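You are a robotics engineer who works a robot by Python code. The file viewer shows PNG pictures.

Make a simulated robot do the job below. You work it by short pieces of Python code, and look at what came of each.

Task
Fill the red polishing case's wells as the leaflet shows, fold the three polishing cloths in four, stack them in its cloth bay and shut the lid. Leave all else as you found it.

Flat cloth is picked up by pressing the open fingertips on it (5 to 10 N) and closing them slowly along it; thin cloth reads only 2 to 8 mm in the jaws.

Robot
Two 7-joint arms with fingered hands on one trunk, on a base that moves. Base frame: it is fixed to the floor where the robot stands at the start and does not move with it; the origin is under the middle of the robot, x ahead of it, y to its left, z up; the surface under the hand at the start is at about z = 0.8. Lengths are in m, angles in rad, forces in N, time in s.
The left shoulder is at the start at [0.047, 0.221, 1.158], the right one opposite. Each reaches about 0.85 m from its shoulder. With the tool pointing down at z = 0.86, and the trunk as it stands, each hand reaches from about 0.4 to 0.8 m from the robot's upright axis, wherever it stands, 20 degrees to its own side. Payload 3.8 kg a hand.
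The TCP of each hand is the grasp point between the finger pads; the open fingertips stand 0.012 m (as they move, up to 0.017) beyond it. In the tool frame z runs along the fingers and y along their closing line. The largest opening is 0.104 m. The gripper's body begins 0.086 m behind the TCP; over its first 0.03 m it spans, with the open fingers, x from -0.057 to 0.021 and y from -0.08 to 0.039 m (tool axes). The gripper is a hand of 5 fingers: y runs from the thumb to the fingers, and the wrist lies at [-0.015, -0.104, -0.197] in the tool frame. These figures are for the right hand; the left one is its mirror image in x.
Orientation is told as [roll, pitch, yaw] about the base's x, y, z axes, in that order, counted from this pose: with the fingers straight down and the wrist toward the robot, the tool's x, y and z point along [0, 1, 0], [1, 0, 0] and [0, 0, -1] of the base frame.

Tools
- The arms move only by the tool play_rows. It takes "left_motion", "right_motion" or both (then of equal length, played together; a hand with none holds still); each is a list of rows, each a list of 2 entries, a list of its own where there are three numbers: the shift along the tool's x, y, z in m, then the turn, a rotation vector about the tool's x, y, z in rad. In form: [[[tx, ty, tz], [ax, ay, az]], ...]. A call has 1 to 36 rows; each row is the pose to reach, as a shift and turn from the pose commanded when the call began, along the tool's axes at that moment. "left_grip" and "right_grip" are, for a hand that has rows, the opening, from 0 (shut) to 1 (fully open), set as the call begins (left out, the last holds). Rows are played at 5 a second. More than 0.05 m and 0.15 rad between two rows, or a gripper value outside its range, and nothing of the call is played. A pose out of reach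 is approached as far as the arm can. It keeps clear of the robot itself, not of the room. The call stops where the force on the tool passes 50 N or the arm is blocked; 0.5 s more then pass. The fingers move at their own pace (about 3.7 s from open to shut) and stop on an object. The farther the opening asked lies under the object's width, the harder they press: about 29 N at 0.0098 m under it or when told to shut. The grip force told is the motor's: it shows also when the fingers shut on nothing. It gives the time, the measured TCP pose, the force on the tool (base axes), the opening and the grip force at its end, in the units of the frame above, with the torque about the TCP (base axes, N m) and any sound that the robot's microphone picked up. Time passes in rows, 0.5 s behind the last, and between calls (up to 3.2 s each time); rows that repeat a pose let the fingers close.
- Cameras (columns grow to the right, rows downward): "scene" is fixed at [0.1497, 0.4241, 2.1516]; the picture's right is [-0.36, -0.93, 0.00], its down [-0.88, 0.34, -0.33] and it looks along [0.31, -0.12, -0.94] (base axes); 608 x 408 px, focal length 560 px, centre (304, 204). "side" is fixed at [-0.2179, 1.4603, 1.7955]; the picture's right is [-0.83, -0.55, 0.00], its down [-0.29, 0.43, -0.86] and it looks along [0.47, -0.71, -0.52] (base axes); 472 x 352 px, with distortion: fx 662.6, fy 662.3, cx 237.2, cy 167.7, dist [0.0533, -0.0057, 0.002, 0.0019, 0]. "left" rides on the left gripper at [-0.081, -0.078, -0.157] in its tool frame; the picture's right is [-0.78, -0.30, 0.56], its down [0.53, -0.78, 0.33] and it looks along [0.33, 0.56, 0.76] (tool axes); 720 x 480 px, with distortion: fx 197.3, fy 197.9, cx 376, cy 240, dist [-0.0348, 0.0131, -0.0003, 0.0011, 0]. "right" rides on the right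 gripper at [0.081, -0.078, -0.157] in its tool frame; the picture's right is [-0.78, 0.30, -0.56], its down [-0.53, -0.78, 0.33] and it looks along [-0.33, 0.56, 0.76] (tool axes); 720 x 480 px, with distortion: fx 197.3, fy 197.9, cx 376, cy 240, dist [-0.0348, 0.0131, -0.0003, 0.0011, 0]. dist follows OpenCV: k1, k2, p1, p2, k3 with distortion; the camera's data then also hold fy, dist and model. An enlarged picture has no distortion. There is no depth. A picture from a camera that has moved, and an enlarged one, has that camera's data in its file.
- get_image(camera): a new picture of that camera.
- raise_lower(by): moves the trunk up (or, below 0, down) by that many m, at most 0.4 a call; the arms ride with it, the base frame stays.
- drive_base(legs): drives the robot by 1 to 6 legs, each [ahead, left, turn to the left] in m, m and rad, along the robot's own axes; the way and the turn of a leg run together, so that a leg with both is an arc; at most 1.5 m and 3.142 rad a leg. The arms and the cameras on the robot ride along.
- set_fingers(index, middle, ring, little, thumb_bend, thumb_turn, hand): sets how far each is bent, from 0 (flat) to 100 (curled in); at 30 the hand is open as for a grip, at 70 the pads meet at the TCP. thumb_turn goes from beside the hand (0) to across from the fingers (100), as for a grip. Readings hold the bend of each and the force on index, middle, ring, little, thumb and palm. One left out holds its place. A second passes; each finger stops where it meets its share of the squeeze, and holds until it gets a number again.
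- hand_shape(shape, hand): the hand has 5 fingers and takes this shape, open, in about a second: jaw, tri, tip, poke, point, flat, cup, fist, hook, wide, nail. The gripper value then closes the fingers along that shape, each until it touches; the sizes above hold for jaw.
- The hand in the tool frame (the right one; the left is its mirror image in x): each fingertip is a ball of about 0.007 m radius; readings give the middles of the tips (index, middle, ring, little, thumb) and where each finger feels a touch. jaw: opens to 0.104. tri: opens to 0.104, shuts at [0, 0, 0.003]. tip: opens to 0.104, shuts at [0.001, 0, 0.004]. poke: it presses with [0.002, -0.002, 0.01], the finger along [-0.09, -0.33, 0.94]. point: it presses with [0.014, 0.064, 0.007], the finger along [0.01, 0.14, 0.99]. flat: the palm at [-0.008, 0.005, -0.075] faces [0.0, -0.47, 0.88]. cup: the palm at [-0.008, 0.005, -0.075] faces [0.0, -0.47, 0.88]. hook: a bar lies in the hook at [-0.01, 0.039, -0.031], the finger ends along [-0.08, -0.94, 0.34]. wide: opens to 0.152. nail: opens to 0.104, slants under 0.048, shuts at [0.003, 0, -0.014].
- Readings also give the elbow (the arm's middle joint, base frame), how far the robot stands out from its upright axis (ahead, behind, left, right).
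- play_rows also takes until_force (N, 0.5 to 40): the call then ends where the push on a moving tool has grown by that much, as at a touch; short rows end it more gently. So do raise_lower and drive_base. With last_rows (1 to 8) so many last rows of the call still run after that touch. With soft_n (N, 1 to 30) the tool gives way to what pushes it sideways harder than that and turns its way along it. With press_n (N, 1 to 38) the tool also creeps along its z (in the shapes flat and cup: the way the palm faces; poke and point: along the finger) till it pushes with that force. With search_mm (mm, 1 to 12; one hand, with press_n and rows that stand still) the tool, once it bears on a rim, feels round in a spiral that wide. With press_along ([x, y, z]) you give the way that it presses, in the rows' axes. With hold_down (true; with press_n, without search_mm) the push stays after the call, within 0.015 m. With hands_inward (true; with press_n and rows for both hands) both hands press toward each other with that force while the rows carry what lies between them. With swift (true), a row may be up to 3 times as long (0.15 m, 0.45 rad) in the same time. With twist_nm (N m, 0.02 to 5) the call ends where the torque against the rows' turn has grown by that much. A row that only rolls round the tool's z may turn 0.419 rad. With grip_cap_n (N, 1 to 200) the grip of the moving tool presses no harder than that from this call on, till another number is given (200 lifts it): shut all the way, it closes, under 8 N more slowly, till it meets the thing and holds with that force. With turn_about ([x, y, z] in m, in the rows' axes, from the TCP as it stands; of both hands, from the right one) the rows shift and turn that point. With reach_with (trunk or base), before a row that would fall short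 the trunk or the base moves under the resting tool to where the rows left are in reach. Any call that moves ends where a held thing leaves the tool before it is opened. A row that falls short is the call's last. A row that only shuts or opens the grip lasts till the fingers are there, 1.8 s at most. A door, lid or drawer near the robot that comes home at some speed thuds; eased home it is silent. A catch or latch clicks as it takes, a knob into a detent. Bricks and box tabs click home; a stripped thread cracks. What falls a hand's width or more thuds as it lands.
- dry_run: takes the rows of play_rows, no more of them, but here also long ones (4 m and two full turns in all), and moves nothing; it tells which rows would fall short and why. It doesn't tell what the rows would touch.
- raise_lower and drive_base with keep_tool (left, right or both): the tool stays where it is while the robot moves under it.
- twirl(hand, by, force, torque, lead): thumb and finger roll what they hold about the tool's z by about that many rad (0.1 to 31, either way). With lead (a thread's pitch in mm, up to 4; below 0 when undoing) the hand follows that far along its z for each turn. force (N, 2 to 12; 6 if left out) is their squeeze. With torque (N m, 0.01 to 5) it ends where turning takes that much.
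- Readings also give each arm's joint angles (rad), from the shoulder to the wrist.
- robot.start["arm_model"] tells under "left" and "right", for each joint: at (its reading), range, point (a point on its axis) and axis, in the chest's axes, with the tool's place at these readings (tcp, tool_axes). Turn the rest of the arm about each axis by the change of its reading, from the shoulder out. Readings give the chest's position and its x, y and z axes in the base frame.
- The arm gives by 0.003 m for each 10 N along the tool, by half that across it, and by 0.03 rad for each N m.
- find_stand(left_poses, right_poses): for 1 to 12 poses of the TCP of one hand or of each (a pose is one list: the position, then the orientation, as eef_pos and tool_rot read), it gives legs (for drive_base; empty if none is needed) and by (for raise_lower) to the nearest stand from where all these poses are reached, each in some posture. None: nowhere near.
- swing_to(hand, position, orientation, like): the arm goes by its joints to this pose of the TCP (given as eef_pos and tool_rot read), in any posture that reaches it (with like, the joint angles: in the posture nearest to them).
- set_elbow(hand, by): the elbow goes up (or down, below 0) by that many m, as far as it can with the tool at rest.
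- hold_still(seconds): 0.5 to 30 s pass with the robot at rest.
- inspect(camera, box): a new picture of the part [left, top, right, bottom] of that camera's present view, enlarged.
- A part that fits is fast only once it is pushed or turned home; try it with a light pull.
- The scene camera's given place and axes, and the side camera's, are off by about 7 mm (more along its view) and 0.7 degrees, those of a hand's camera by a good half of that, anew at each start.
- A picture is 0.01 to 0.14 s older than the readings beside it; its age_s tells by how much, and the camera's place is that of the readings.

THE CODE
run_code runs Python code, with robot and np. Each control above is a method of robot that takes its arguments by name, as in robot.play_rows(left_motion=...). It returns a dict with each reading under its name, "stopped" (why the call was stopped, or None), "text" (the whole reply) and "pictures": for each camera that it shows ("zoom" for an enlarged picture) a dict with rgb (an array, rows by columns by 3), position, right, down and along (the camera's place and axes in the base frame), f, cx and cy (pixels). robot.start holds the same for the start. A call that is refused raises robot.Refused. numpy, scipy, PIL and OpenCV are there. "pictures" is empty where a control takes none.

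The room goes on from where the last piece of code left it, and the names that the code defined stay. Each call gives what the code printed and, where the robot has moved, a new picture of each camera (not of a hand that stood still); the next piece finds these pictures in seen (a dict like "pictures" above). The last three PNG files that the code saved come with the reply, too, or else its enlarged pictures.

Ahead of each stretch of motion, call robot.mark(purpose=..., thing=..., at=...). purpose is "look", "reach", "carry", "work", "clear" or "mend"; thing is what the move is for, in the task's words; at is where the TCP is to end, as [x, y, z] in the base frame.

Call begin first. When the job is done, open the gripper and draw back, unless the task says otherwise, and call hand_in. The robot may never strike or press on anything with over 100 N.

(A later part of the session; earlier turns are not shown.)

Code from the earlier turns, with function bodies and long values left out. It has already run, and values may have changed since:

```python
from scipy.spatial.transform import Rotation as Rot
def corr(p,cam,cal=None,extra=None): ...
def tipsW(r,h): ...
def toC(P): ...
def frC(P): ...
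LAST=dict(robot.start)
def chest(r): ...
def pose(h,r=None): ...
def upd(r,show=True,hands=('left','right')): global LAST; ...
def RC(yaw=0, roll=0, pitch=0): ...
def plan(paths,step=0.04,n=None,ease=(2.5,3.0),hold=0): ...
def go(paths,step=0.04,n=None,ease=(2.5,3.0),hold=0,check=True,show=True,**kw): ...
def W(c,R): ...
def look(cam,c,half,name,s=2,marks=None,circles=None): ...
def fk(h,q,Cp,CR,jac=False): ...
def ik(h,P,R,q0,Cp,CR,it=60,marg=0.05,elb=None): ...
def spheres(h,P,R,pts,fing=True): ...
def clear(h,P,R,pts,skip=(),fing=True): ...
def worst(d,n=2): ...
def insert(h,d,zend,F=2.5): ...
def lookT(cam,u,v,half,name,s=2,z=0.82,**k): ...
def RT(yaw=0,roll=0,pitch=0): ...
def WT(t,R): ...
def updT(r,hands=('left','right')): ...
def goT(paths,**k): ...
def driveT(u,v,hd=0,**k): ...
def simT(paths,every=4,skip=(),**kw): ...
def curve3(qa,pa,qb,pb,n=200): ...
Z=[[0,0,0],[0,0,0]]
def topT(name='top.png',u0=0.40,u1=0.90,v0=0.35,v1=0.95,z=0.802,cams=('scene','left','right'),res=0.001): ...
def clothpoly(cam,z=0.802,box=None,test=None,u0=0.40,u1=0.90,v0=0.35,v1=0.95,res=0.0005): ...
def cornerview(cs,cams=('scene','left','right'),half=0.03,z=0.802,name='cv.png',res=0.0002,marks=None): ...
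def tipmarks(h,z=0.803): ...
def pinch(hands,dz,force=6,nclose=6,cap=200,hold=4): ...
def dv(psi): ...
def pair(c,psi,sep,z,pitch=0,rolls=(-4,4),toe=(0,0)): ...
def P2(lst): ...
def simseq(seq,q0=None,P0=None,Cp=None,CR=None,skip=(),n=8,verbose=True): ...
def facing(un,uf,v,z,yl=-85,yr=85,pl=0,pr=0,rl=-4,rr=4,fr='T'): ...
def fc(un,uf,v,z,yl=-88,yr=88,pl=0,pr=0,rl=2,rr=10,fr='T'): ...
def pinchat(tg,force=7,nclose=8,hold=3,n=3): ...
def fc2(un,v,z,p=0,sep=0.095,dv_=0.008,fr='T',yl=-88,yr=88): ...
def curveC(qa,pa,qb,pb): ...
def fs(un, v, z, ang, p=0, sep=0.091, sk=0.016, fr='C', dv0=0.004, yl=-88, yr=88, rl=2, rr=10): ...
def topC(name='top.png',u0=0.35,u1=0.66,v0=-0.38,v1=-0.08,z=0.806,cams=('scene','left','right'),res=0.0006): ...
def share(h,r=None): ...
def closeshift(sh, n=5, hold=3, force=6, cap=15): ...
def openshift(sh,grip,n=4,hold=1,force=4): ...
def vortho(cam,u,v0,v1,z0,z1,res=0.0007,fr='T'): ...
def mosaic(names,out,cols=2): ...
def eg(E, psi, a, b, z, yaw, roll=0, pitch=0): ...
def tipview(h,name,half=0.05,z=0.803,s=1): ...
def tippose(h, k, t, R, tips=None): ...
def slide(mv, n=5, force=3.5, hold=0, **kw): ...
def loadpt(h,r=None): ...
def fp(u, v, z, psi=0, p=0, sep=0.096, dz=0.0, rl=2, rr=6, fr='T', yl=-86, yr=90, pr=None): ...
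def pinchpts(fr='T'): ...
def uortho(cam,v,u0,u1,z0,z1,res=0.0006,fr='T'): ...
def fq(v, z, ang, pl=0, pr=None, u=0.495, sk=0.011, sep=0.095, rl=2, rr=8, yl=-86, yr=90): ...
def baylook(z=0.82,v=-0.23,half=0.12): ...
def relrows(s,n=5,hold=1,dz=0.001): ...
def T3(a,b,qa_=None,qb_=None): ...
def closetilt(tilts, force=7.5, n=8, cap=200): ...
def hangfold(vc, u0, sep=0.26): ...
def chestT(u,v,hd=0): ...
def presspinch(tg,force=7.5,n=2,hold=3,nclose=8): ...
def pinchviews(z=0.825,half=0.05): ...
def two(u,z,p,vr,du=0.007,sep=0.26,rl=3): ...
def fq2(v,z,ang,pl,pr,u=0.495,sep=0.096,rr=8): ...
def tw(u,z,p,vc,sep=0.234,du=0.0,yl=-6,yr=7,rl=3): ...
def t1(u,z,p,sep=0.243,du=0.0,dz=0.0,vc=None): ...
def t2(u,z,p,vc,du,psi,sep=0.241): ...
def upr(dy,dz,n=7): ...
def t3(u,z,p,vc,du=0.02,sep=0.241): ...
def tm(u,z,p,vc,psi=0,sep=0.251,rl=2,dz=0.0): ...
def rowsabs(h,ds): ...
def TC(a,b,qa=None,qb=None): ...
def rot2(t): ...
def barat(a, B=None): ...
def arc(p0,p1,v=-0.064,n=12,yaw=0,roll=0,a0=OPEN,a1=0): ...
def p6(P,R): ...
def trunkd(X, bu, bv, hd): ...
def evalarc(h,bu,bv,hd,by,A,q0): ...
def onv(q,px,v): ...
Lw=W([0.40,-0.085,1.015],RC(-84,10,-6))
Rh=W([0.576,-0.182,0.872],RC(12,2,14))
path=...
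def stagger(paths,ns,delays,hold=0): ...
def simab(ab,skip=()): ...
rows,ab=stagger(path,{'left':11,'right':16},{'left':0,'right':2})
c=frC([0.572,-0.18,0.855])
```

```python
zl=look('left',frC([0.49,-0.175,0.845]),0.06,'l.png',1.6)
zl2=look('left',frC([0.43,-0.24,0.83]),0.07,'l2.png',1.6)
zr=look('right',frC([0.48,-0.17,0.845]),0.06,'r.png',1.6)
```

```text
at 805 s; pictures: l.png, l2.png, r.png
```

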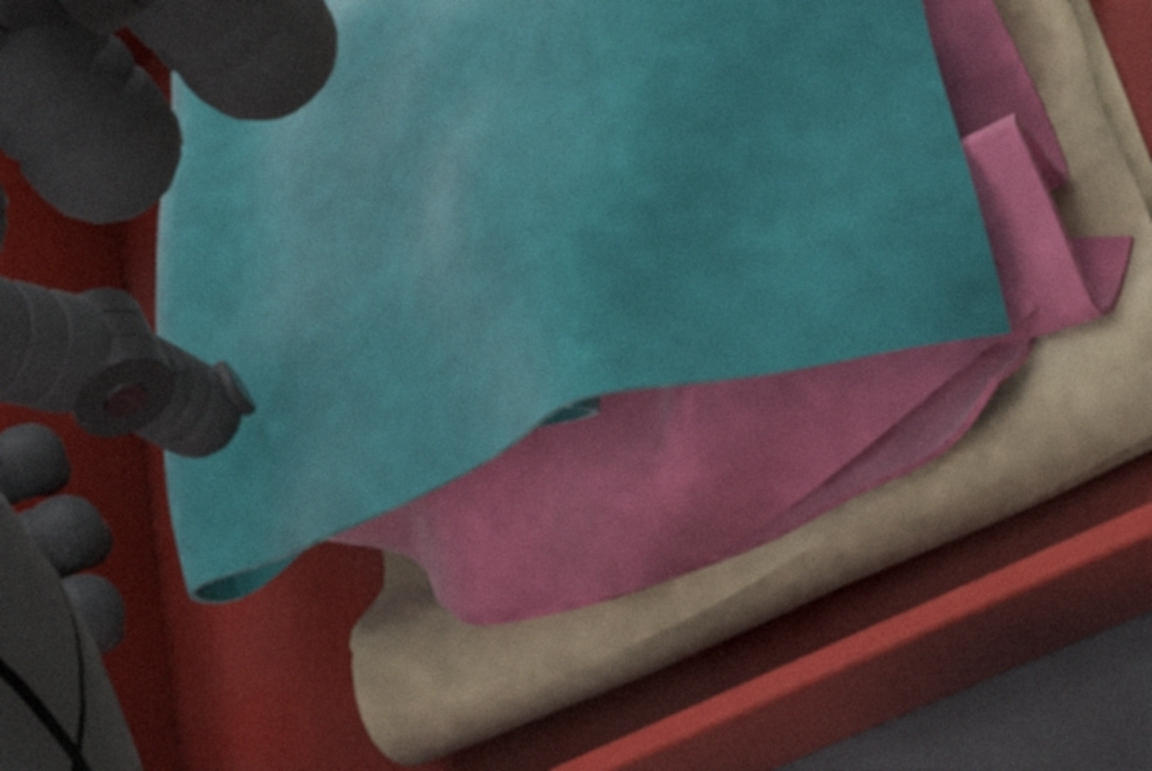

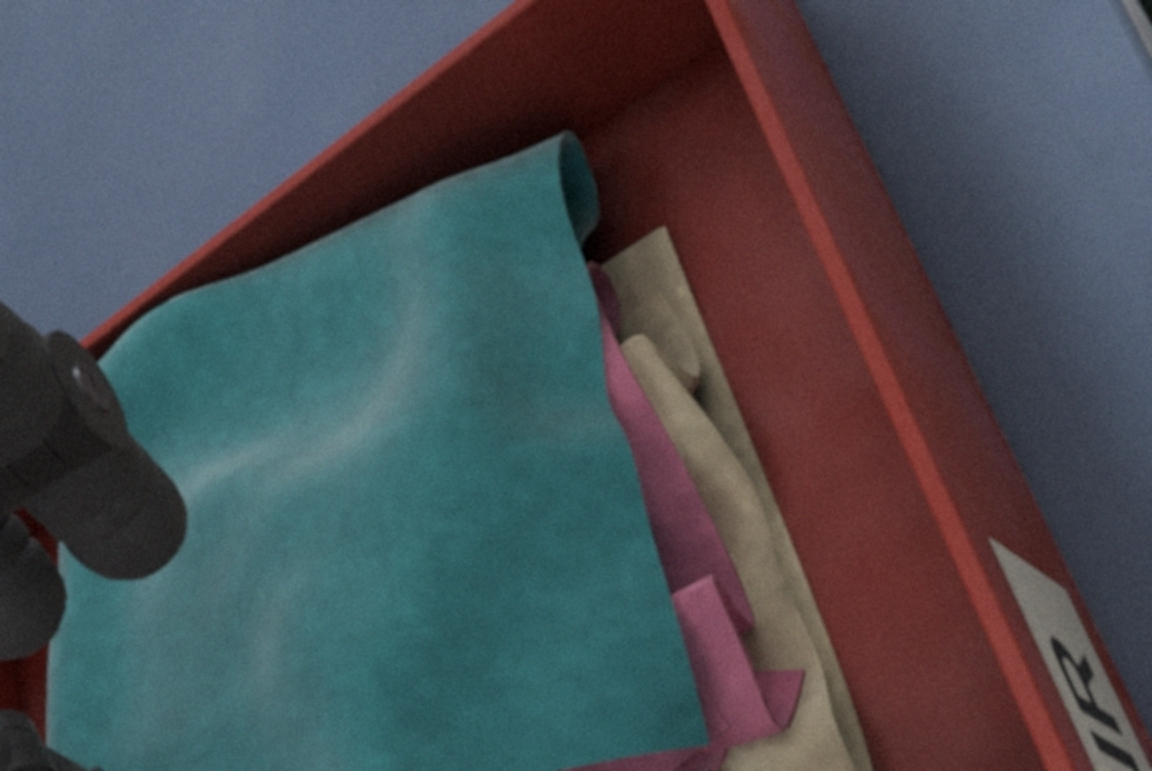

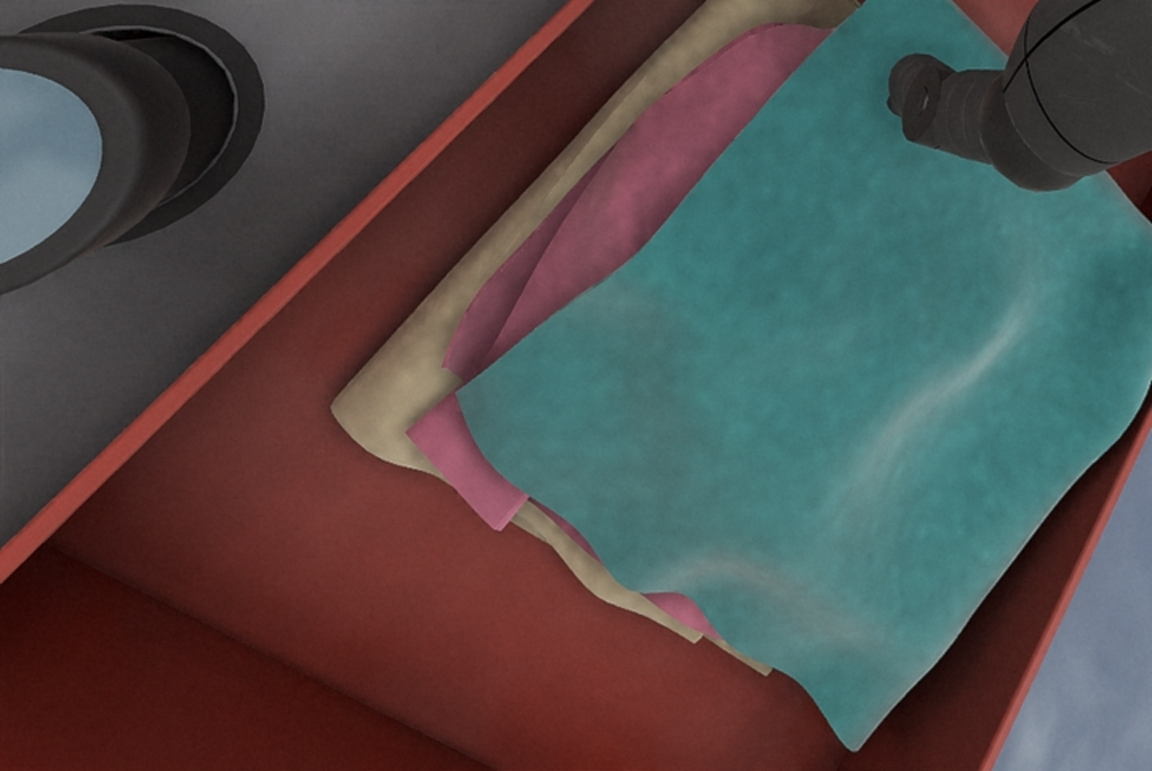

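```python
Rg=W([0.5735,-0.184,0.848],RC(12,2,14))
robot.mark(purpose='mend',thing='teal polishing cloth (pinch its far-left corner)',at=Rg[0].tolist())
r=go({'right':[Rg]},n=4,until_force=4)
if not r['stopped']:
    r=upd(robot.play_rows(right_motion=[Z]*8,right_grip=0.0,grip_cap_n=20),hands=('right',))
print(np.round(toC(tipsW(LAST,'right')),4),LAST['right_fingertips'])
c=frC([0.572,-0.18,0.85])
zs=look('side',c,0.045,'s.png',1.36); zr=look('right',c,0.04,'r.png',1.0); zl=look('left',c,0.045,'l.png',1.0)
mosaic(['l.png','r.png','s.png'],'m.png')
```

```text
t=806.5 stopped=None
 right C[ 0.5738 -0.1835  0.848 ] rot[ 2.  14.  12.3] F[-0.3, 0.1, 0.6] w=0.0348 ff=0.1 elbC[ 0.316 -0.466  1.021] q[ 1.16  0.3  -1.1   1.44  0.77 -1.43  0.75]
  * right joints allow a turn about the tool's z of: [1.571, -1.571]
  * stops so far: 1, the hardest at 65 N
t=809.9 stopped=None
 right C[ 0.5739 -0.1835  0.8481] rot[ 1.9 14.  12.3] F[-0.2, 0.1, 0.7] w=0.0000 ff=19.7 elbC[ 0.316 -0.466  1.021] q[ 1.16  0.3  -1.1   1.44  0.77 -1.43  0.75]
  * left_mean force: [-0.17, -0.07, 0.36]
  * right_mean force: [-0.29, 0.07, 0.59]
  * right joints allow a turn about the tool's z of: [1.571, -1.571]
  * stops so far: 1, the hardest at 65 N
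[[ 0.5743 -0.1751  0.8441]
 [ 0.575  -0.1952  0.8439]
 [ 0.5792 -0.21    0.8465]
 [ 0.5879 -0.2253  0.8581]
 [ 0.5654 -0.1842  0.8469]] [[0.008, 0.003, 0.0036], [-0.0118, -0.0004, 0.004], [-0.0271, -0.0001, 0.0008], [-0.0435, 0.0022, -0.0123], [0.001, -0.008, 0.0033]]
at 810 s; pictures: scene, right, side, r.png, l.png, m.png
```

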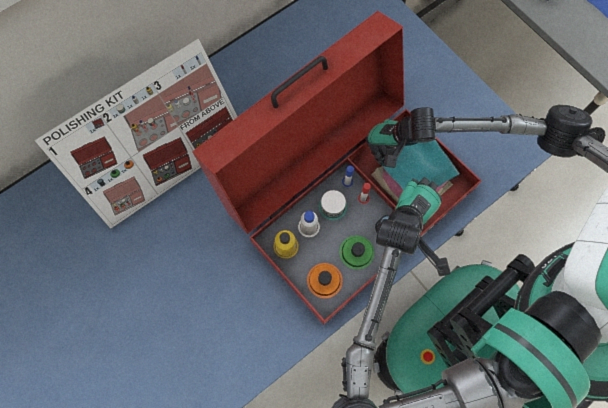

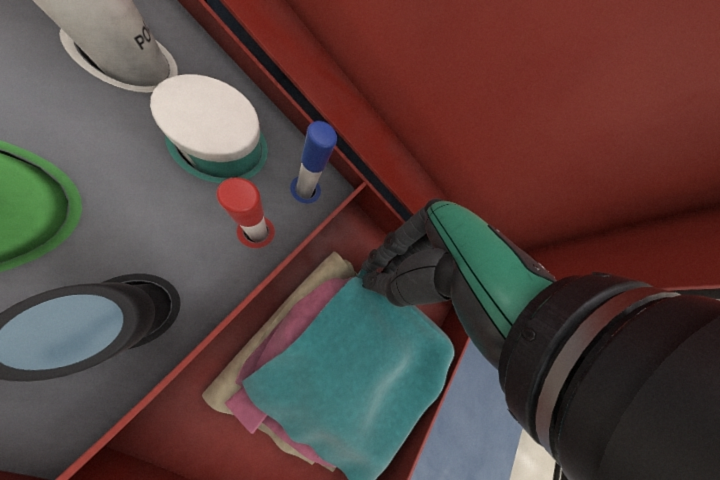

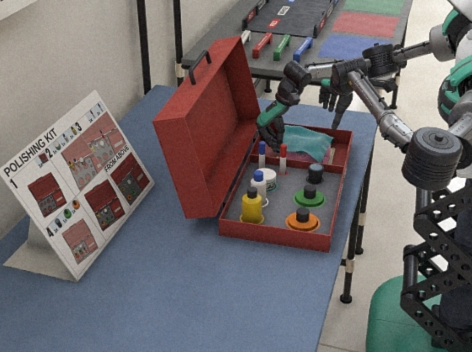

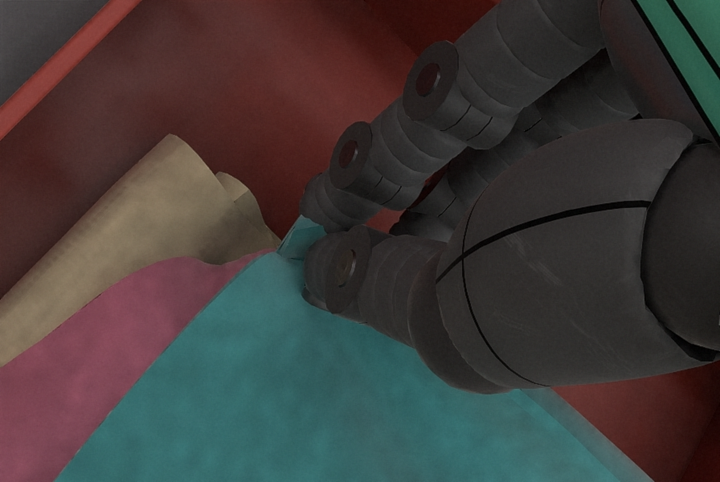

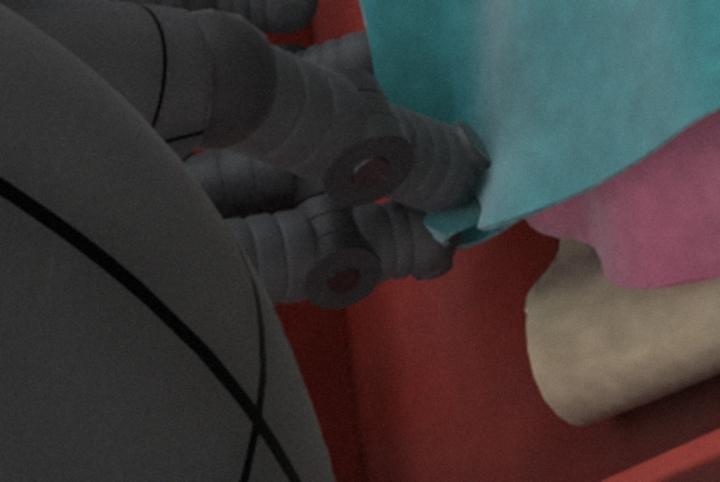

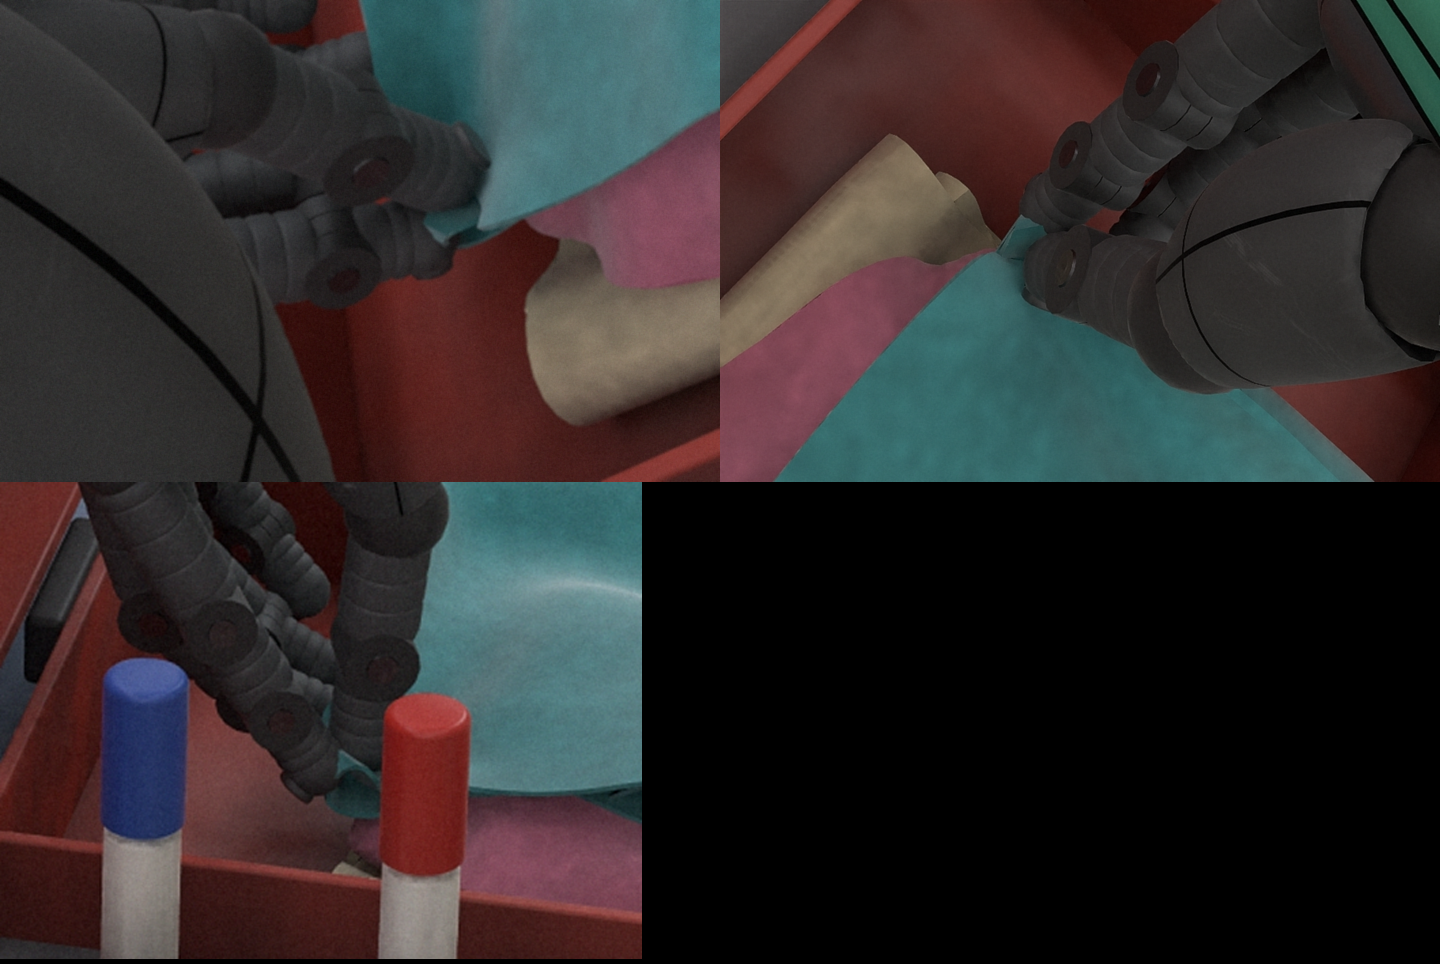

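```python
Rl1=W([0.572,-0.195,0.895],RC(24,3,11))
robot.mark(purpose='mend',thing='teal polishing cloth (lift it by its corner so that the tucked corner drops out)',at=frC([0.56,-0.27,1.2]).tolist())
r=go({'right':[Rl1]},n=6,until_force=10)
print(LAST['right_fingertips'])
c=frC([0.56,-0.19,0.87])
zs=look('side',c,0.07,'s.png',1.36); zr=look('right',c,0.06,'r.png',1.0); zl=look('left',c,0.07,'l.png',1.0)
mosaic(['l.png','r.png','s.png'],'m.png')
```

```text
t=812.1 stopped=stopped in row 5 (right hand): the force on the tool passed its limit at 89 N (the readings are from after the stop); the commanded pose is now the measured one
 right C[ 0.5726 -0.1921  0.8808] rot[ 3.3 11.7 21.2] F[-0.6, 0.0, 0.0] w=0.0000 ff=20.2 elbC[ 0.315 -0.485  1.029] q[ 1.18  0.37 -1.06  1.52  0.85 -1.42  0.59]
  * right joints allow a turn about the tool's z of: [1.745, -1.571]
  * stops so far: 2, the hardest at 89 N
  * stopped in row 5 (right hand): the force on the tool passed its limit at 89 N (the readings are from after the stop); the commanded pose is now the measured one
[[0.008, 0.003, 0.0036], [-0.0124, 0.0012, 0.0046], [-0.0271, -0.0001, 0.0008], [-0.0435, 0.0022, -0.0123], [0.0005, -0.0069, 0.0042]]
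at 813 s; hardest force stop 89 N; pictures: scene, right, side, r.png, l.png, m.png
```

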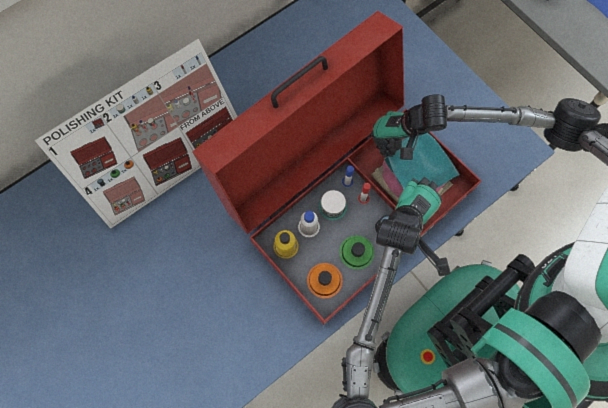

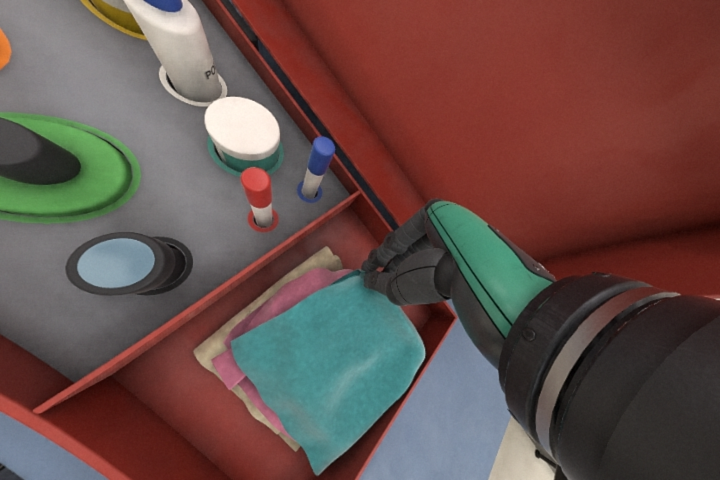

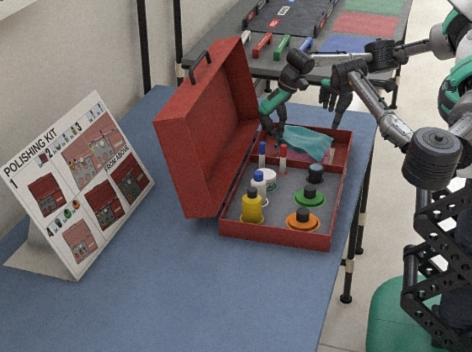

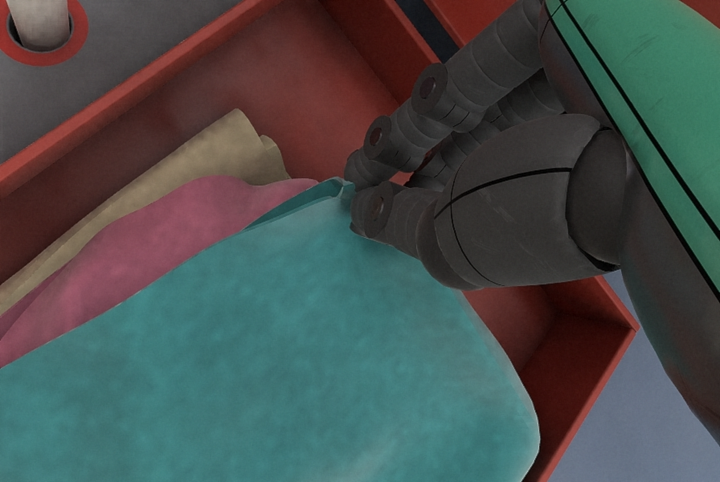

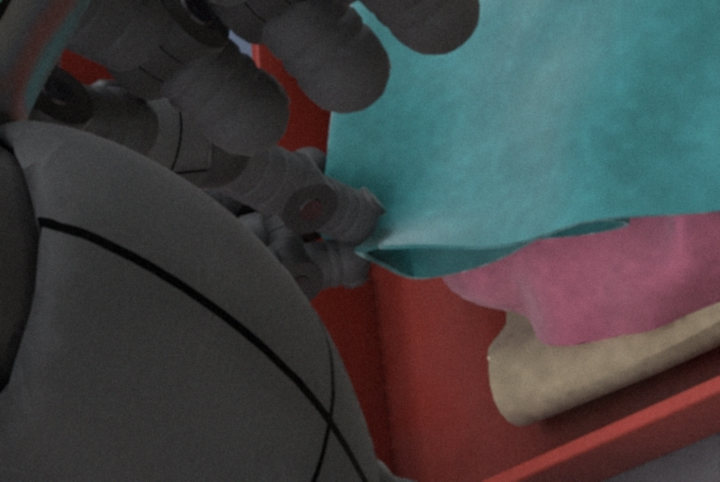

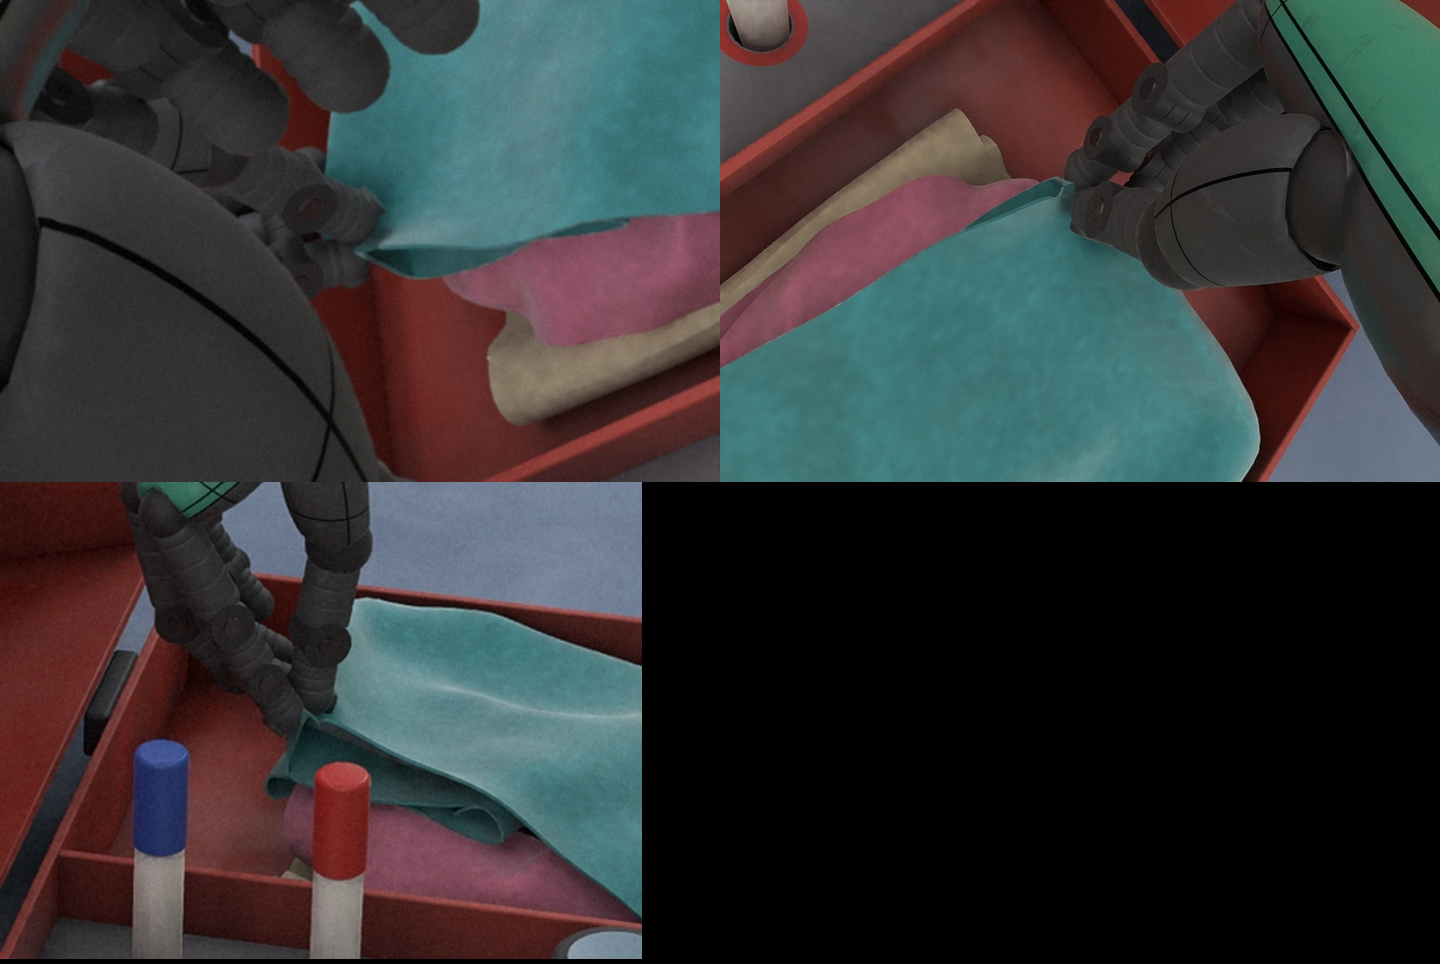

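```python
path={'right':[W([0.573,-0.215,0.93],RC(48,5,6)),W([0.572,-0.255,0.985],RC(80,7,-3))]}
simT(path,step=0.022)
rows,_=plan(path,step=0.022); rows['right_motion']=[Z]+rows['right_motion']; print(len(rows['right_motion']))
r=upd(robot.play_rows(**rows,grip_cap_n=8),hands=('right',))
print(LAST['right_fingertips'])
c=frC([0.52,-0.23,0.91])
zs=look('side',c,0.11,'s.png',1.36); zr=look('right',c,0.11,'r.png',1.0); zl=look('left',c,0.11,'l.png',1.0); zc=look('scene',c,0.12,'c.png',1.18)
mosaic(['l.png','r.png','s.png','c.png'],'m.png')
```

```text
sim rows 19 err 0.000 room (0.033, 'right', 0, 'lid', 'hand') hands (0.035, 0, 'fing', 'cam') {'right': array([ 1.26,  0.48, -0.8 ,  1.32,  1.59, -1.52, -0.68])}
20
t=817.2 stopped=None
 right C[ 0.5714 -0.2551  0.9851] rot[ 7.2 -2.8 79.6] F[-0.7, 0.3, 0.1] w=0.0000 ff=8.4 elbC[ 0.316 -0.518  1.06 ] q[ 1.25  0.47 -0.78  1.32  1.57 -1.54 -0.68]
  * right joints allow a turn about the tool's z of: [3.316, -0.873]
  * stops so far: 2, the hardest at 89 N
[[0.0084, 0.0014, 0.004], [-0.0128, 0.0015, 0.0045], [-0.0271, -0.0001, 0.0008], [-0.0435, 0.0022, -0.0123], [-0.0005, -0.0082, 0.0041]]
at 818 s; pictures: scene, right, side, l.png, c.png, m.png
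```

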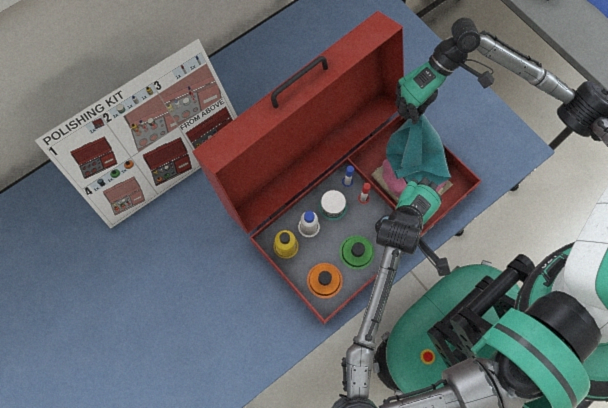

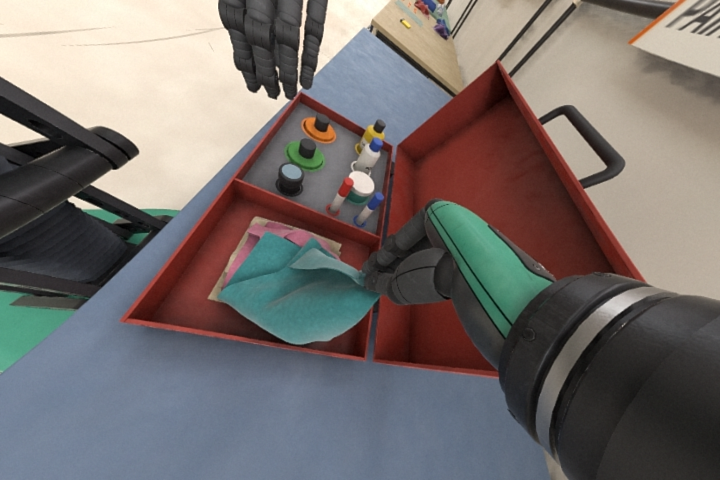

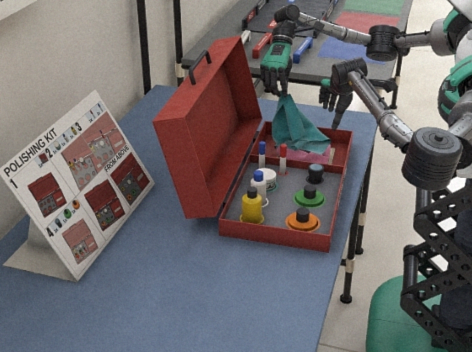

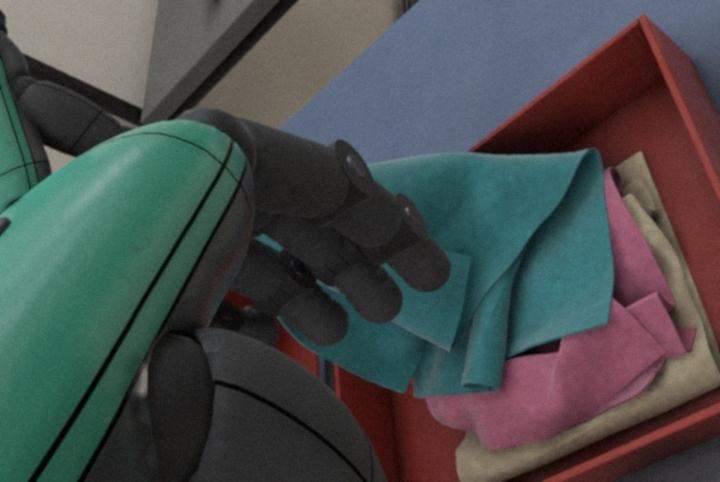

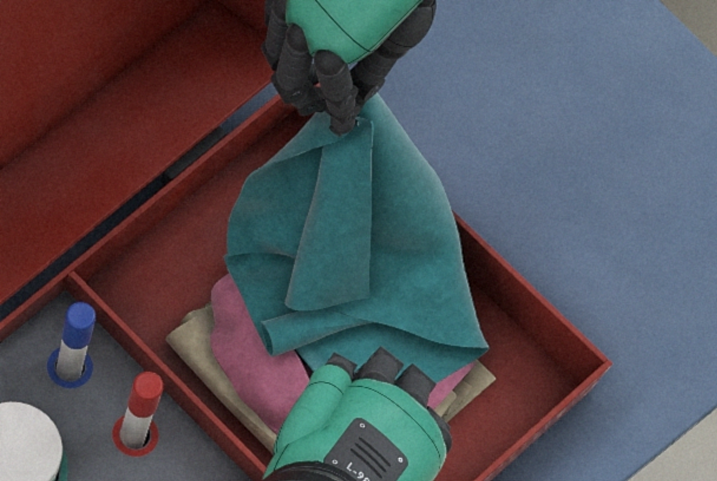

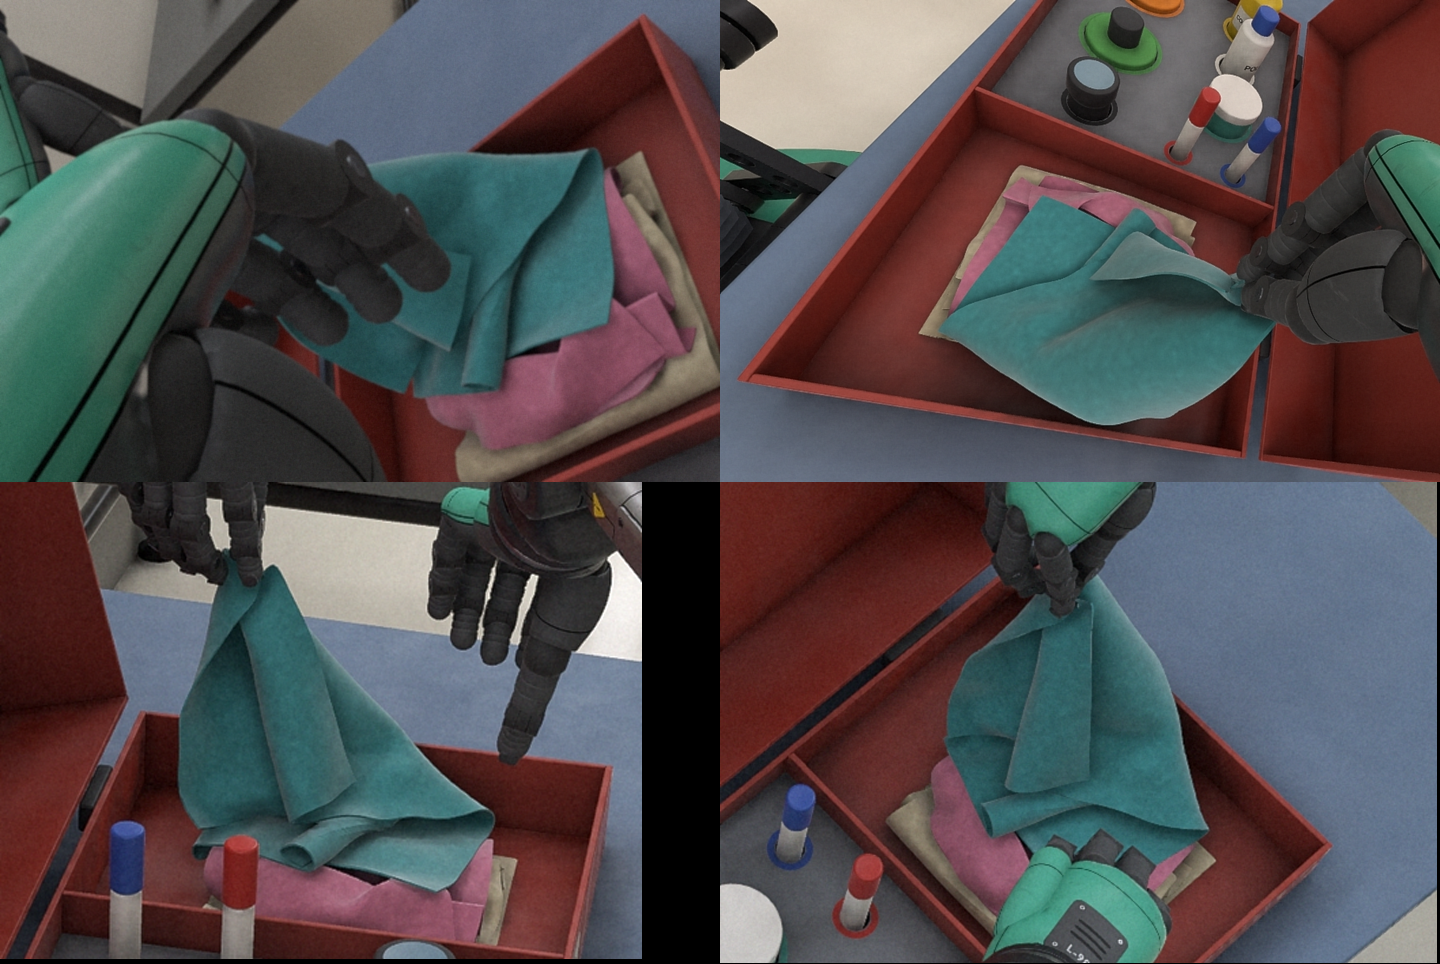

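```python
c=frC([0.52,-0.22,0.90])
zs=look('side',c,0.085,'s.png',2.6); zc=look('scene',frC([0.52,-0.225,0.90]),0.085,'c.png',1.9); zl=look('left',frC([0.515,-0.21,0.86]),0.075,'l.png',1.6)
```

```text
at 818 s; pictures: s.png, c.png, l.png
```

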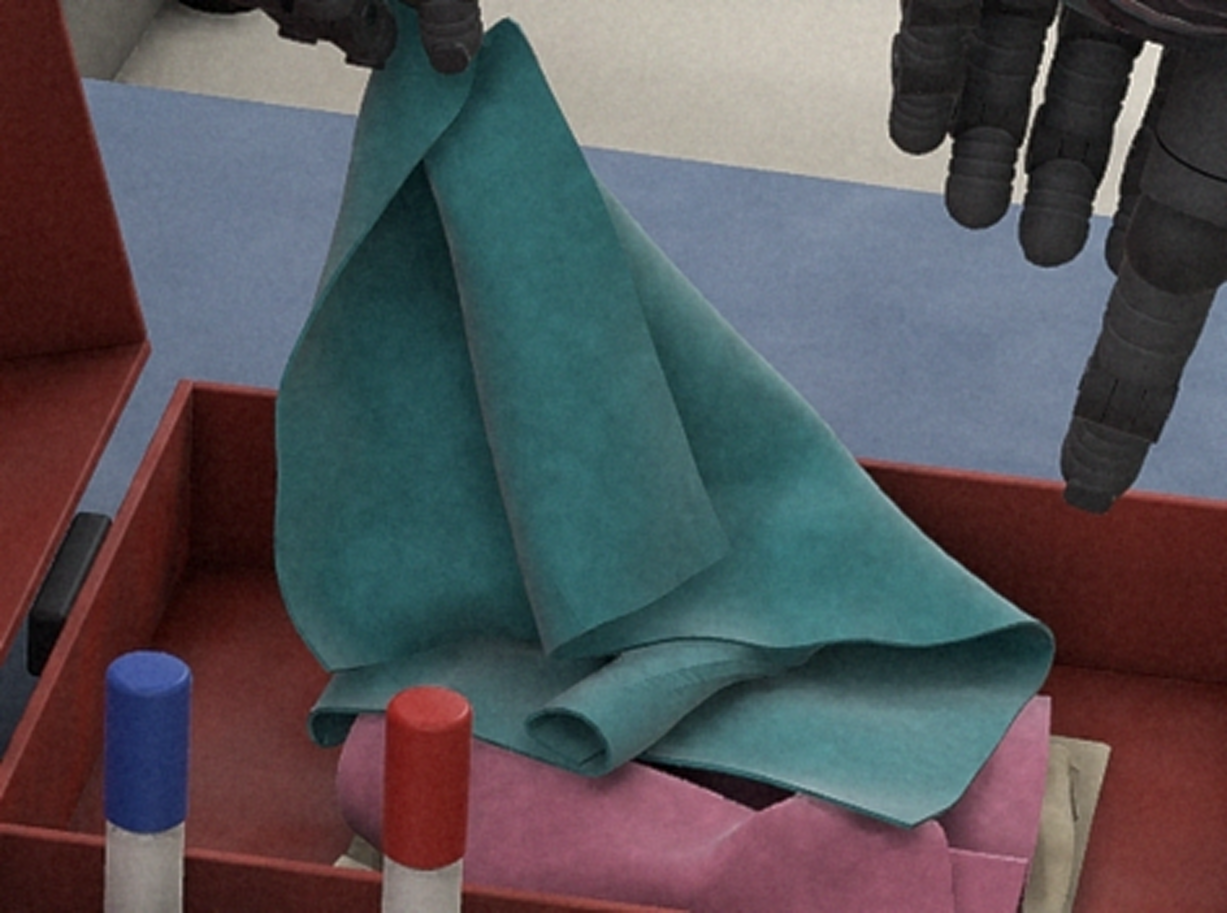

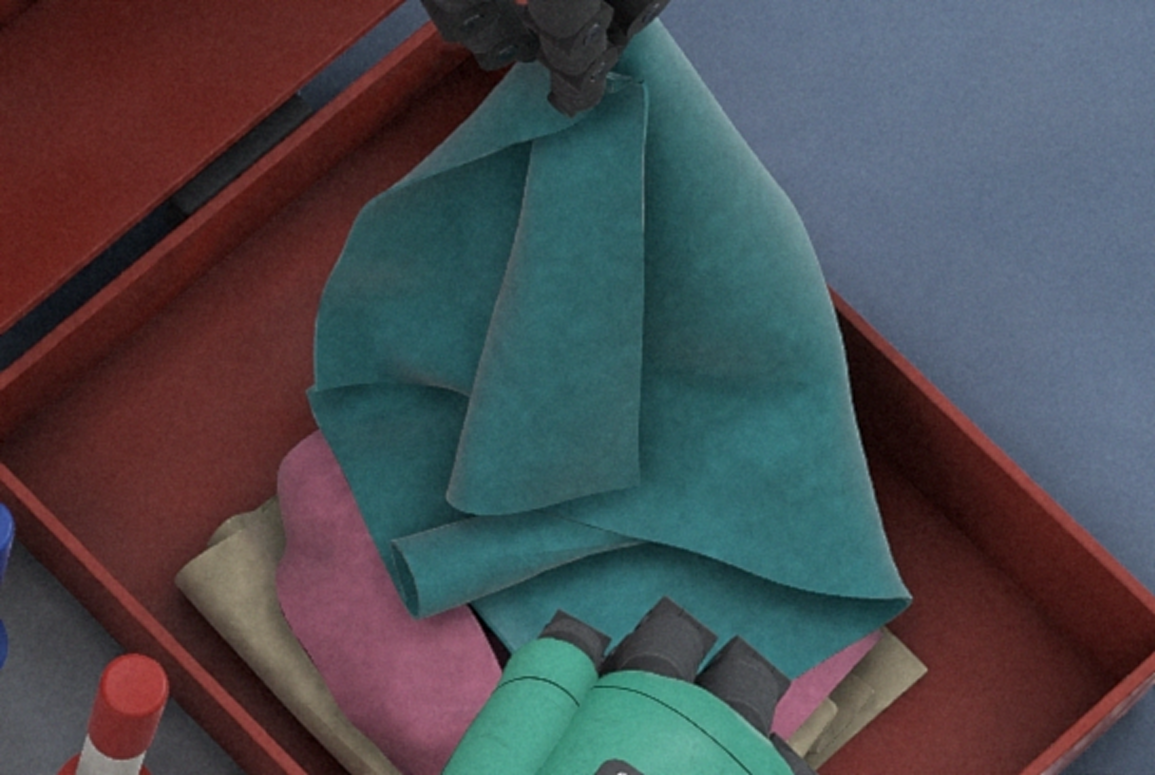

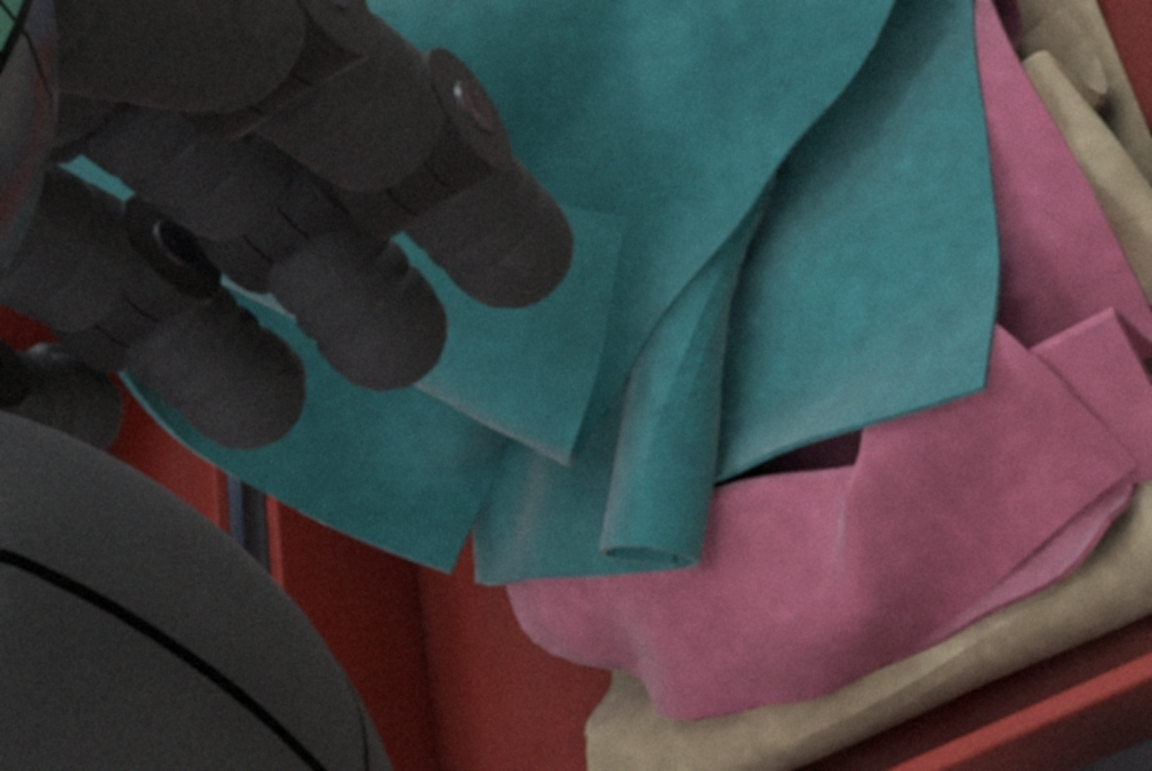

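```python
qS=corr(zs,'side'); qL=corr(zl,'left'); qC=corr(zc,'scene')
print("F' side+scene",TC((314,712),(309,392),qS,qC))
print('A',TC((725,555),(639,485),qS,qC),'roll',TC((565,712),(393,543),qS,qC))
print("bottom outer corner",TC((915,826),(986,387),qS,qL))
Lh=W([0.575,-0.20,0.893],RC(-12,-2,13))
path={'right':[W([0.575,-0.32,0.982],RC(86,7,0)),W([0.578,-0.38,0.962],RC(90,6,2)),W([0.58,-0.412,0.93],RC(92,5,4))],
      'left':[W([0.48,-0.15,0.985],RC(-52,3,0)),W([0.555,-0.195,0.93],RC(-20,-1,10)),Lh]}
rows,ab=stagger(path,{'left':17,'right':13},{'left':3,'right':0})
simab(ab)
print(robot.dry_run(**rows)['text'][:100])
```

```text
F' side+scene (array([ 0.5809, -0.2029,  0.8369]), 0.0001)
A (array([ 0.496 , -0.2374,  0.869 ]), 0.0006) roll (array([ 0.5254, -0.1801,  0.8582]), 0.0037)
bottom outer corner (array([ 0.4454, -0.1937,  0.8314]), 0.001)
rows 20 err 0.000 step 0.021 rot 0.093 room (0.034, 'left', 19, 'lid', 'hand') hands (0.097, 19, 'cam', 'hand') {'left': array([ 1.57,  0.36, -1.54,  1.46,  1.13, -1.26,  0.96]), 'right': array([ 1.25,  0.62, -0.79,  1.1 ,  1.59, -1.73, -1.21])}
every row is in reach
left fingertips at the last pose, as now bent (base frame): [[0.645, 0.0, 0.88
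at 818 s; pictures: scene, side
```

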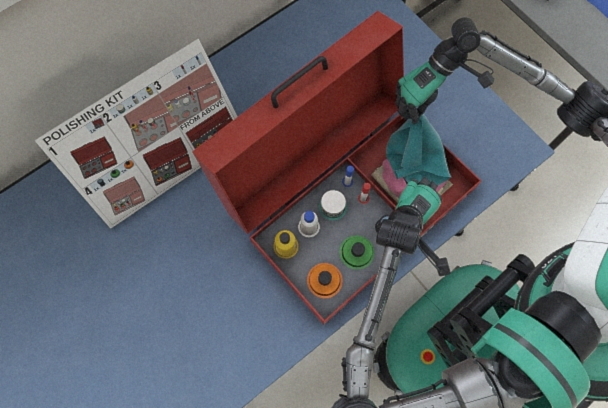

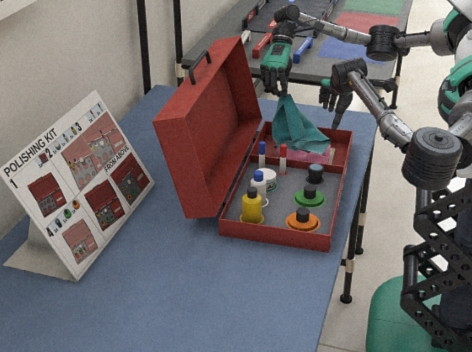

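```python
Lh=W([0.576,-0.22,0.885],RC(-12,-2,13))
path['left']=[W([0.48,-0.16,0.985],RC(-52,3,0)),W([0.555,-0.21,0.93],RC(-20,-1,10)),Lh]
rows,ab=stagger(path,{'left':16,'right':13},{'left':3,'right':0})
simab(ab)
robot.mark(purpose='mend',thing='teal polishing cloth (reach for the other end of its first fold)',at=Lh[0].tolist())
r=upd(robot.play_rows(**rows,left_grip=0.32))
print(LAST['right_fingertips']); print(np.round(toC(tipsW(LAST,'left')),4))
c=frC([0.565,-0.21,0.85])
zs=look('side',c,0.055,'s.png',1.36); zr=look('right',frC([0.52,-0.30,0.86]),0.12,'r.png',1.0); zl=look('left',c,0.055,'l.png',1.0); zc=look('scene',frC([0.52,-0.29,0.86]),0.13,'c.png',1.18)
mosaic(['l.png','r.png','s.png','c.png'],'m.png')
```

```text
rows 19 err 0.000 step 0.026 rot 0.101 room (0.031, 'left', 18, 'lid', 'hand') hands (0.078, 18, 'cam', 'hand') {'left': array([ 1.56,  0.3 , -1.55,  1.4 ,  1.12, -1.25,  0.97]), 'right': array([ 1.25,  0.62, -0.79,  1.1 ,  1.59, -1.73, -1.21])}
t=822.3 stopped=None
 left C[ 0.576  -0.22    0.8844] rot[ -1.9  13.  -12.5] F[-0.4, 0.1, 0.4] w=0.0315 ff=0.0 elbC[0.353 0.094 1.116] q[ 1.55  0.29 -1.54  1.4   1.11 -1.26  0.97]
 right C[ 0.5803 -0.4116  0.9298] rot[ 4.8  4.2 92.3] F[-0.6, 0.3, 0.2] w=0.0000 ff=8.3 elbC[ 0.297 -0.557  1.069] q[ 1.25  0.62 -0.8   1.1   1.59 -1.72 -1.21]
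  * left joints allow a turn about the tool's z of: [1.571, -1.396]
  * right joints allow a turn about the tool's z of: [4.189, -0.698]
  * stops so far: 2, the hardest at 89 N
[[0.0084, 0.0014, 0.004], [-0.0128, 0.0015, 0.0045], [-0.0271, -0.0001, 0.0008], [-0.0435, 0.0022, -0.0123], [-0.0005, -0.0082, 0.0041]]
[[ 0.5953 -0.2302  0.8762]
 [ 0.5998 -0.2143  0.875 ]
 [ 0.6049 -0.1997  0.8777]
 [ 0.6126 -0.1852  0.8883]
 [ 0.5521 -0.2146  0.8866]]
at 822 s; pictures: scene, right, left, side, l.png, c.png, m.png
```

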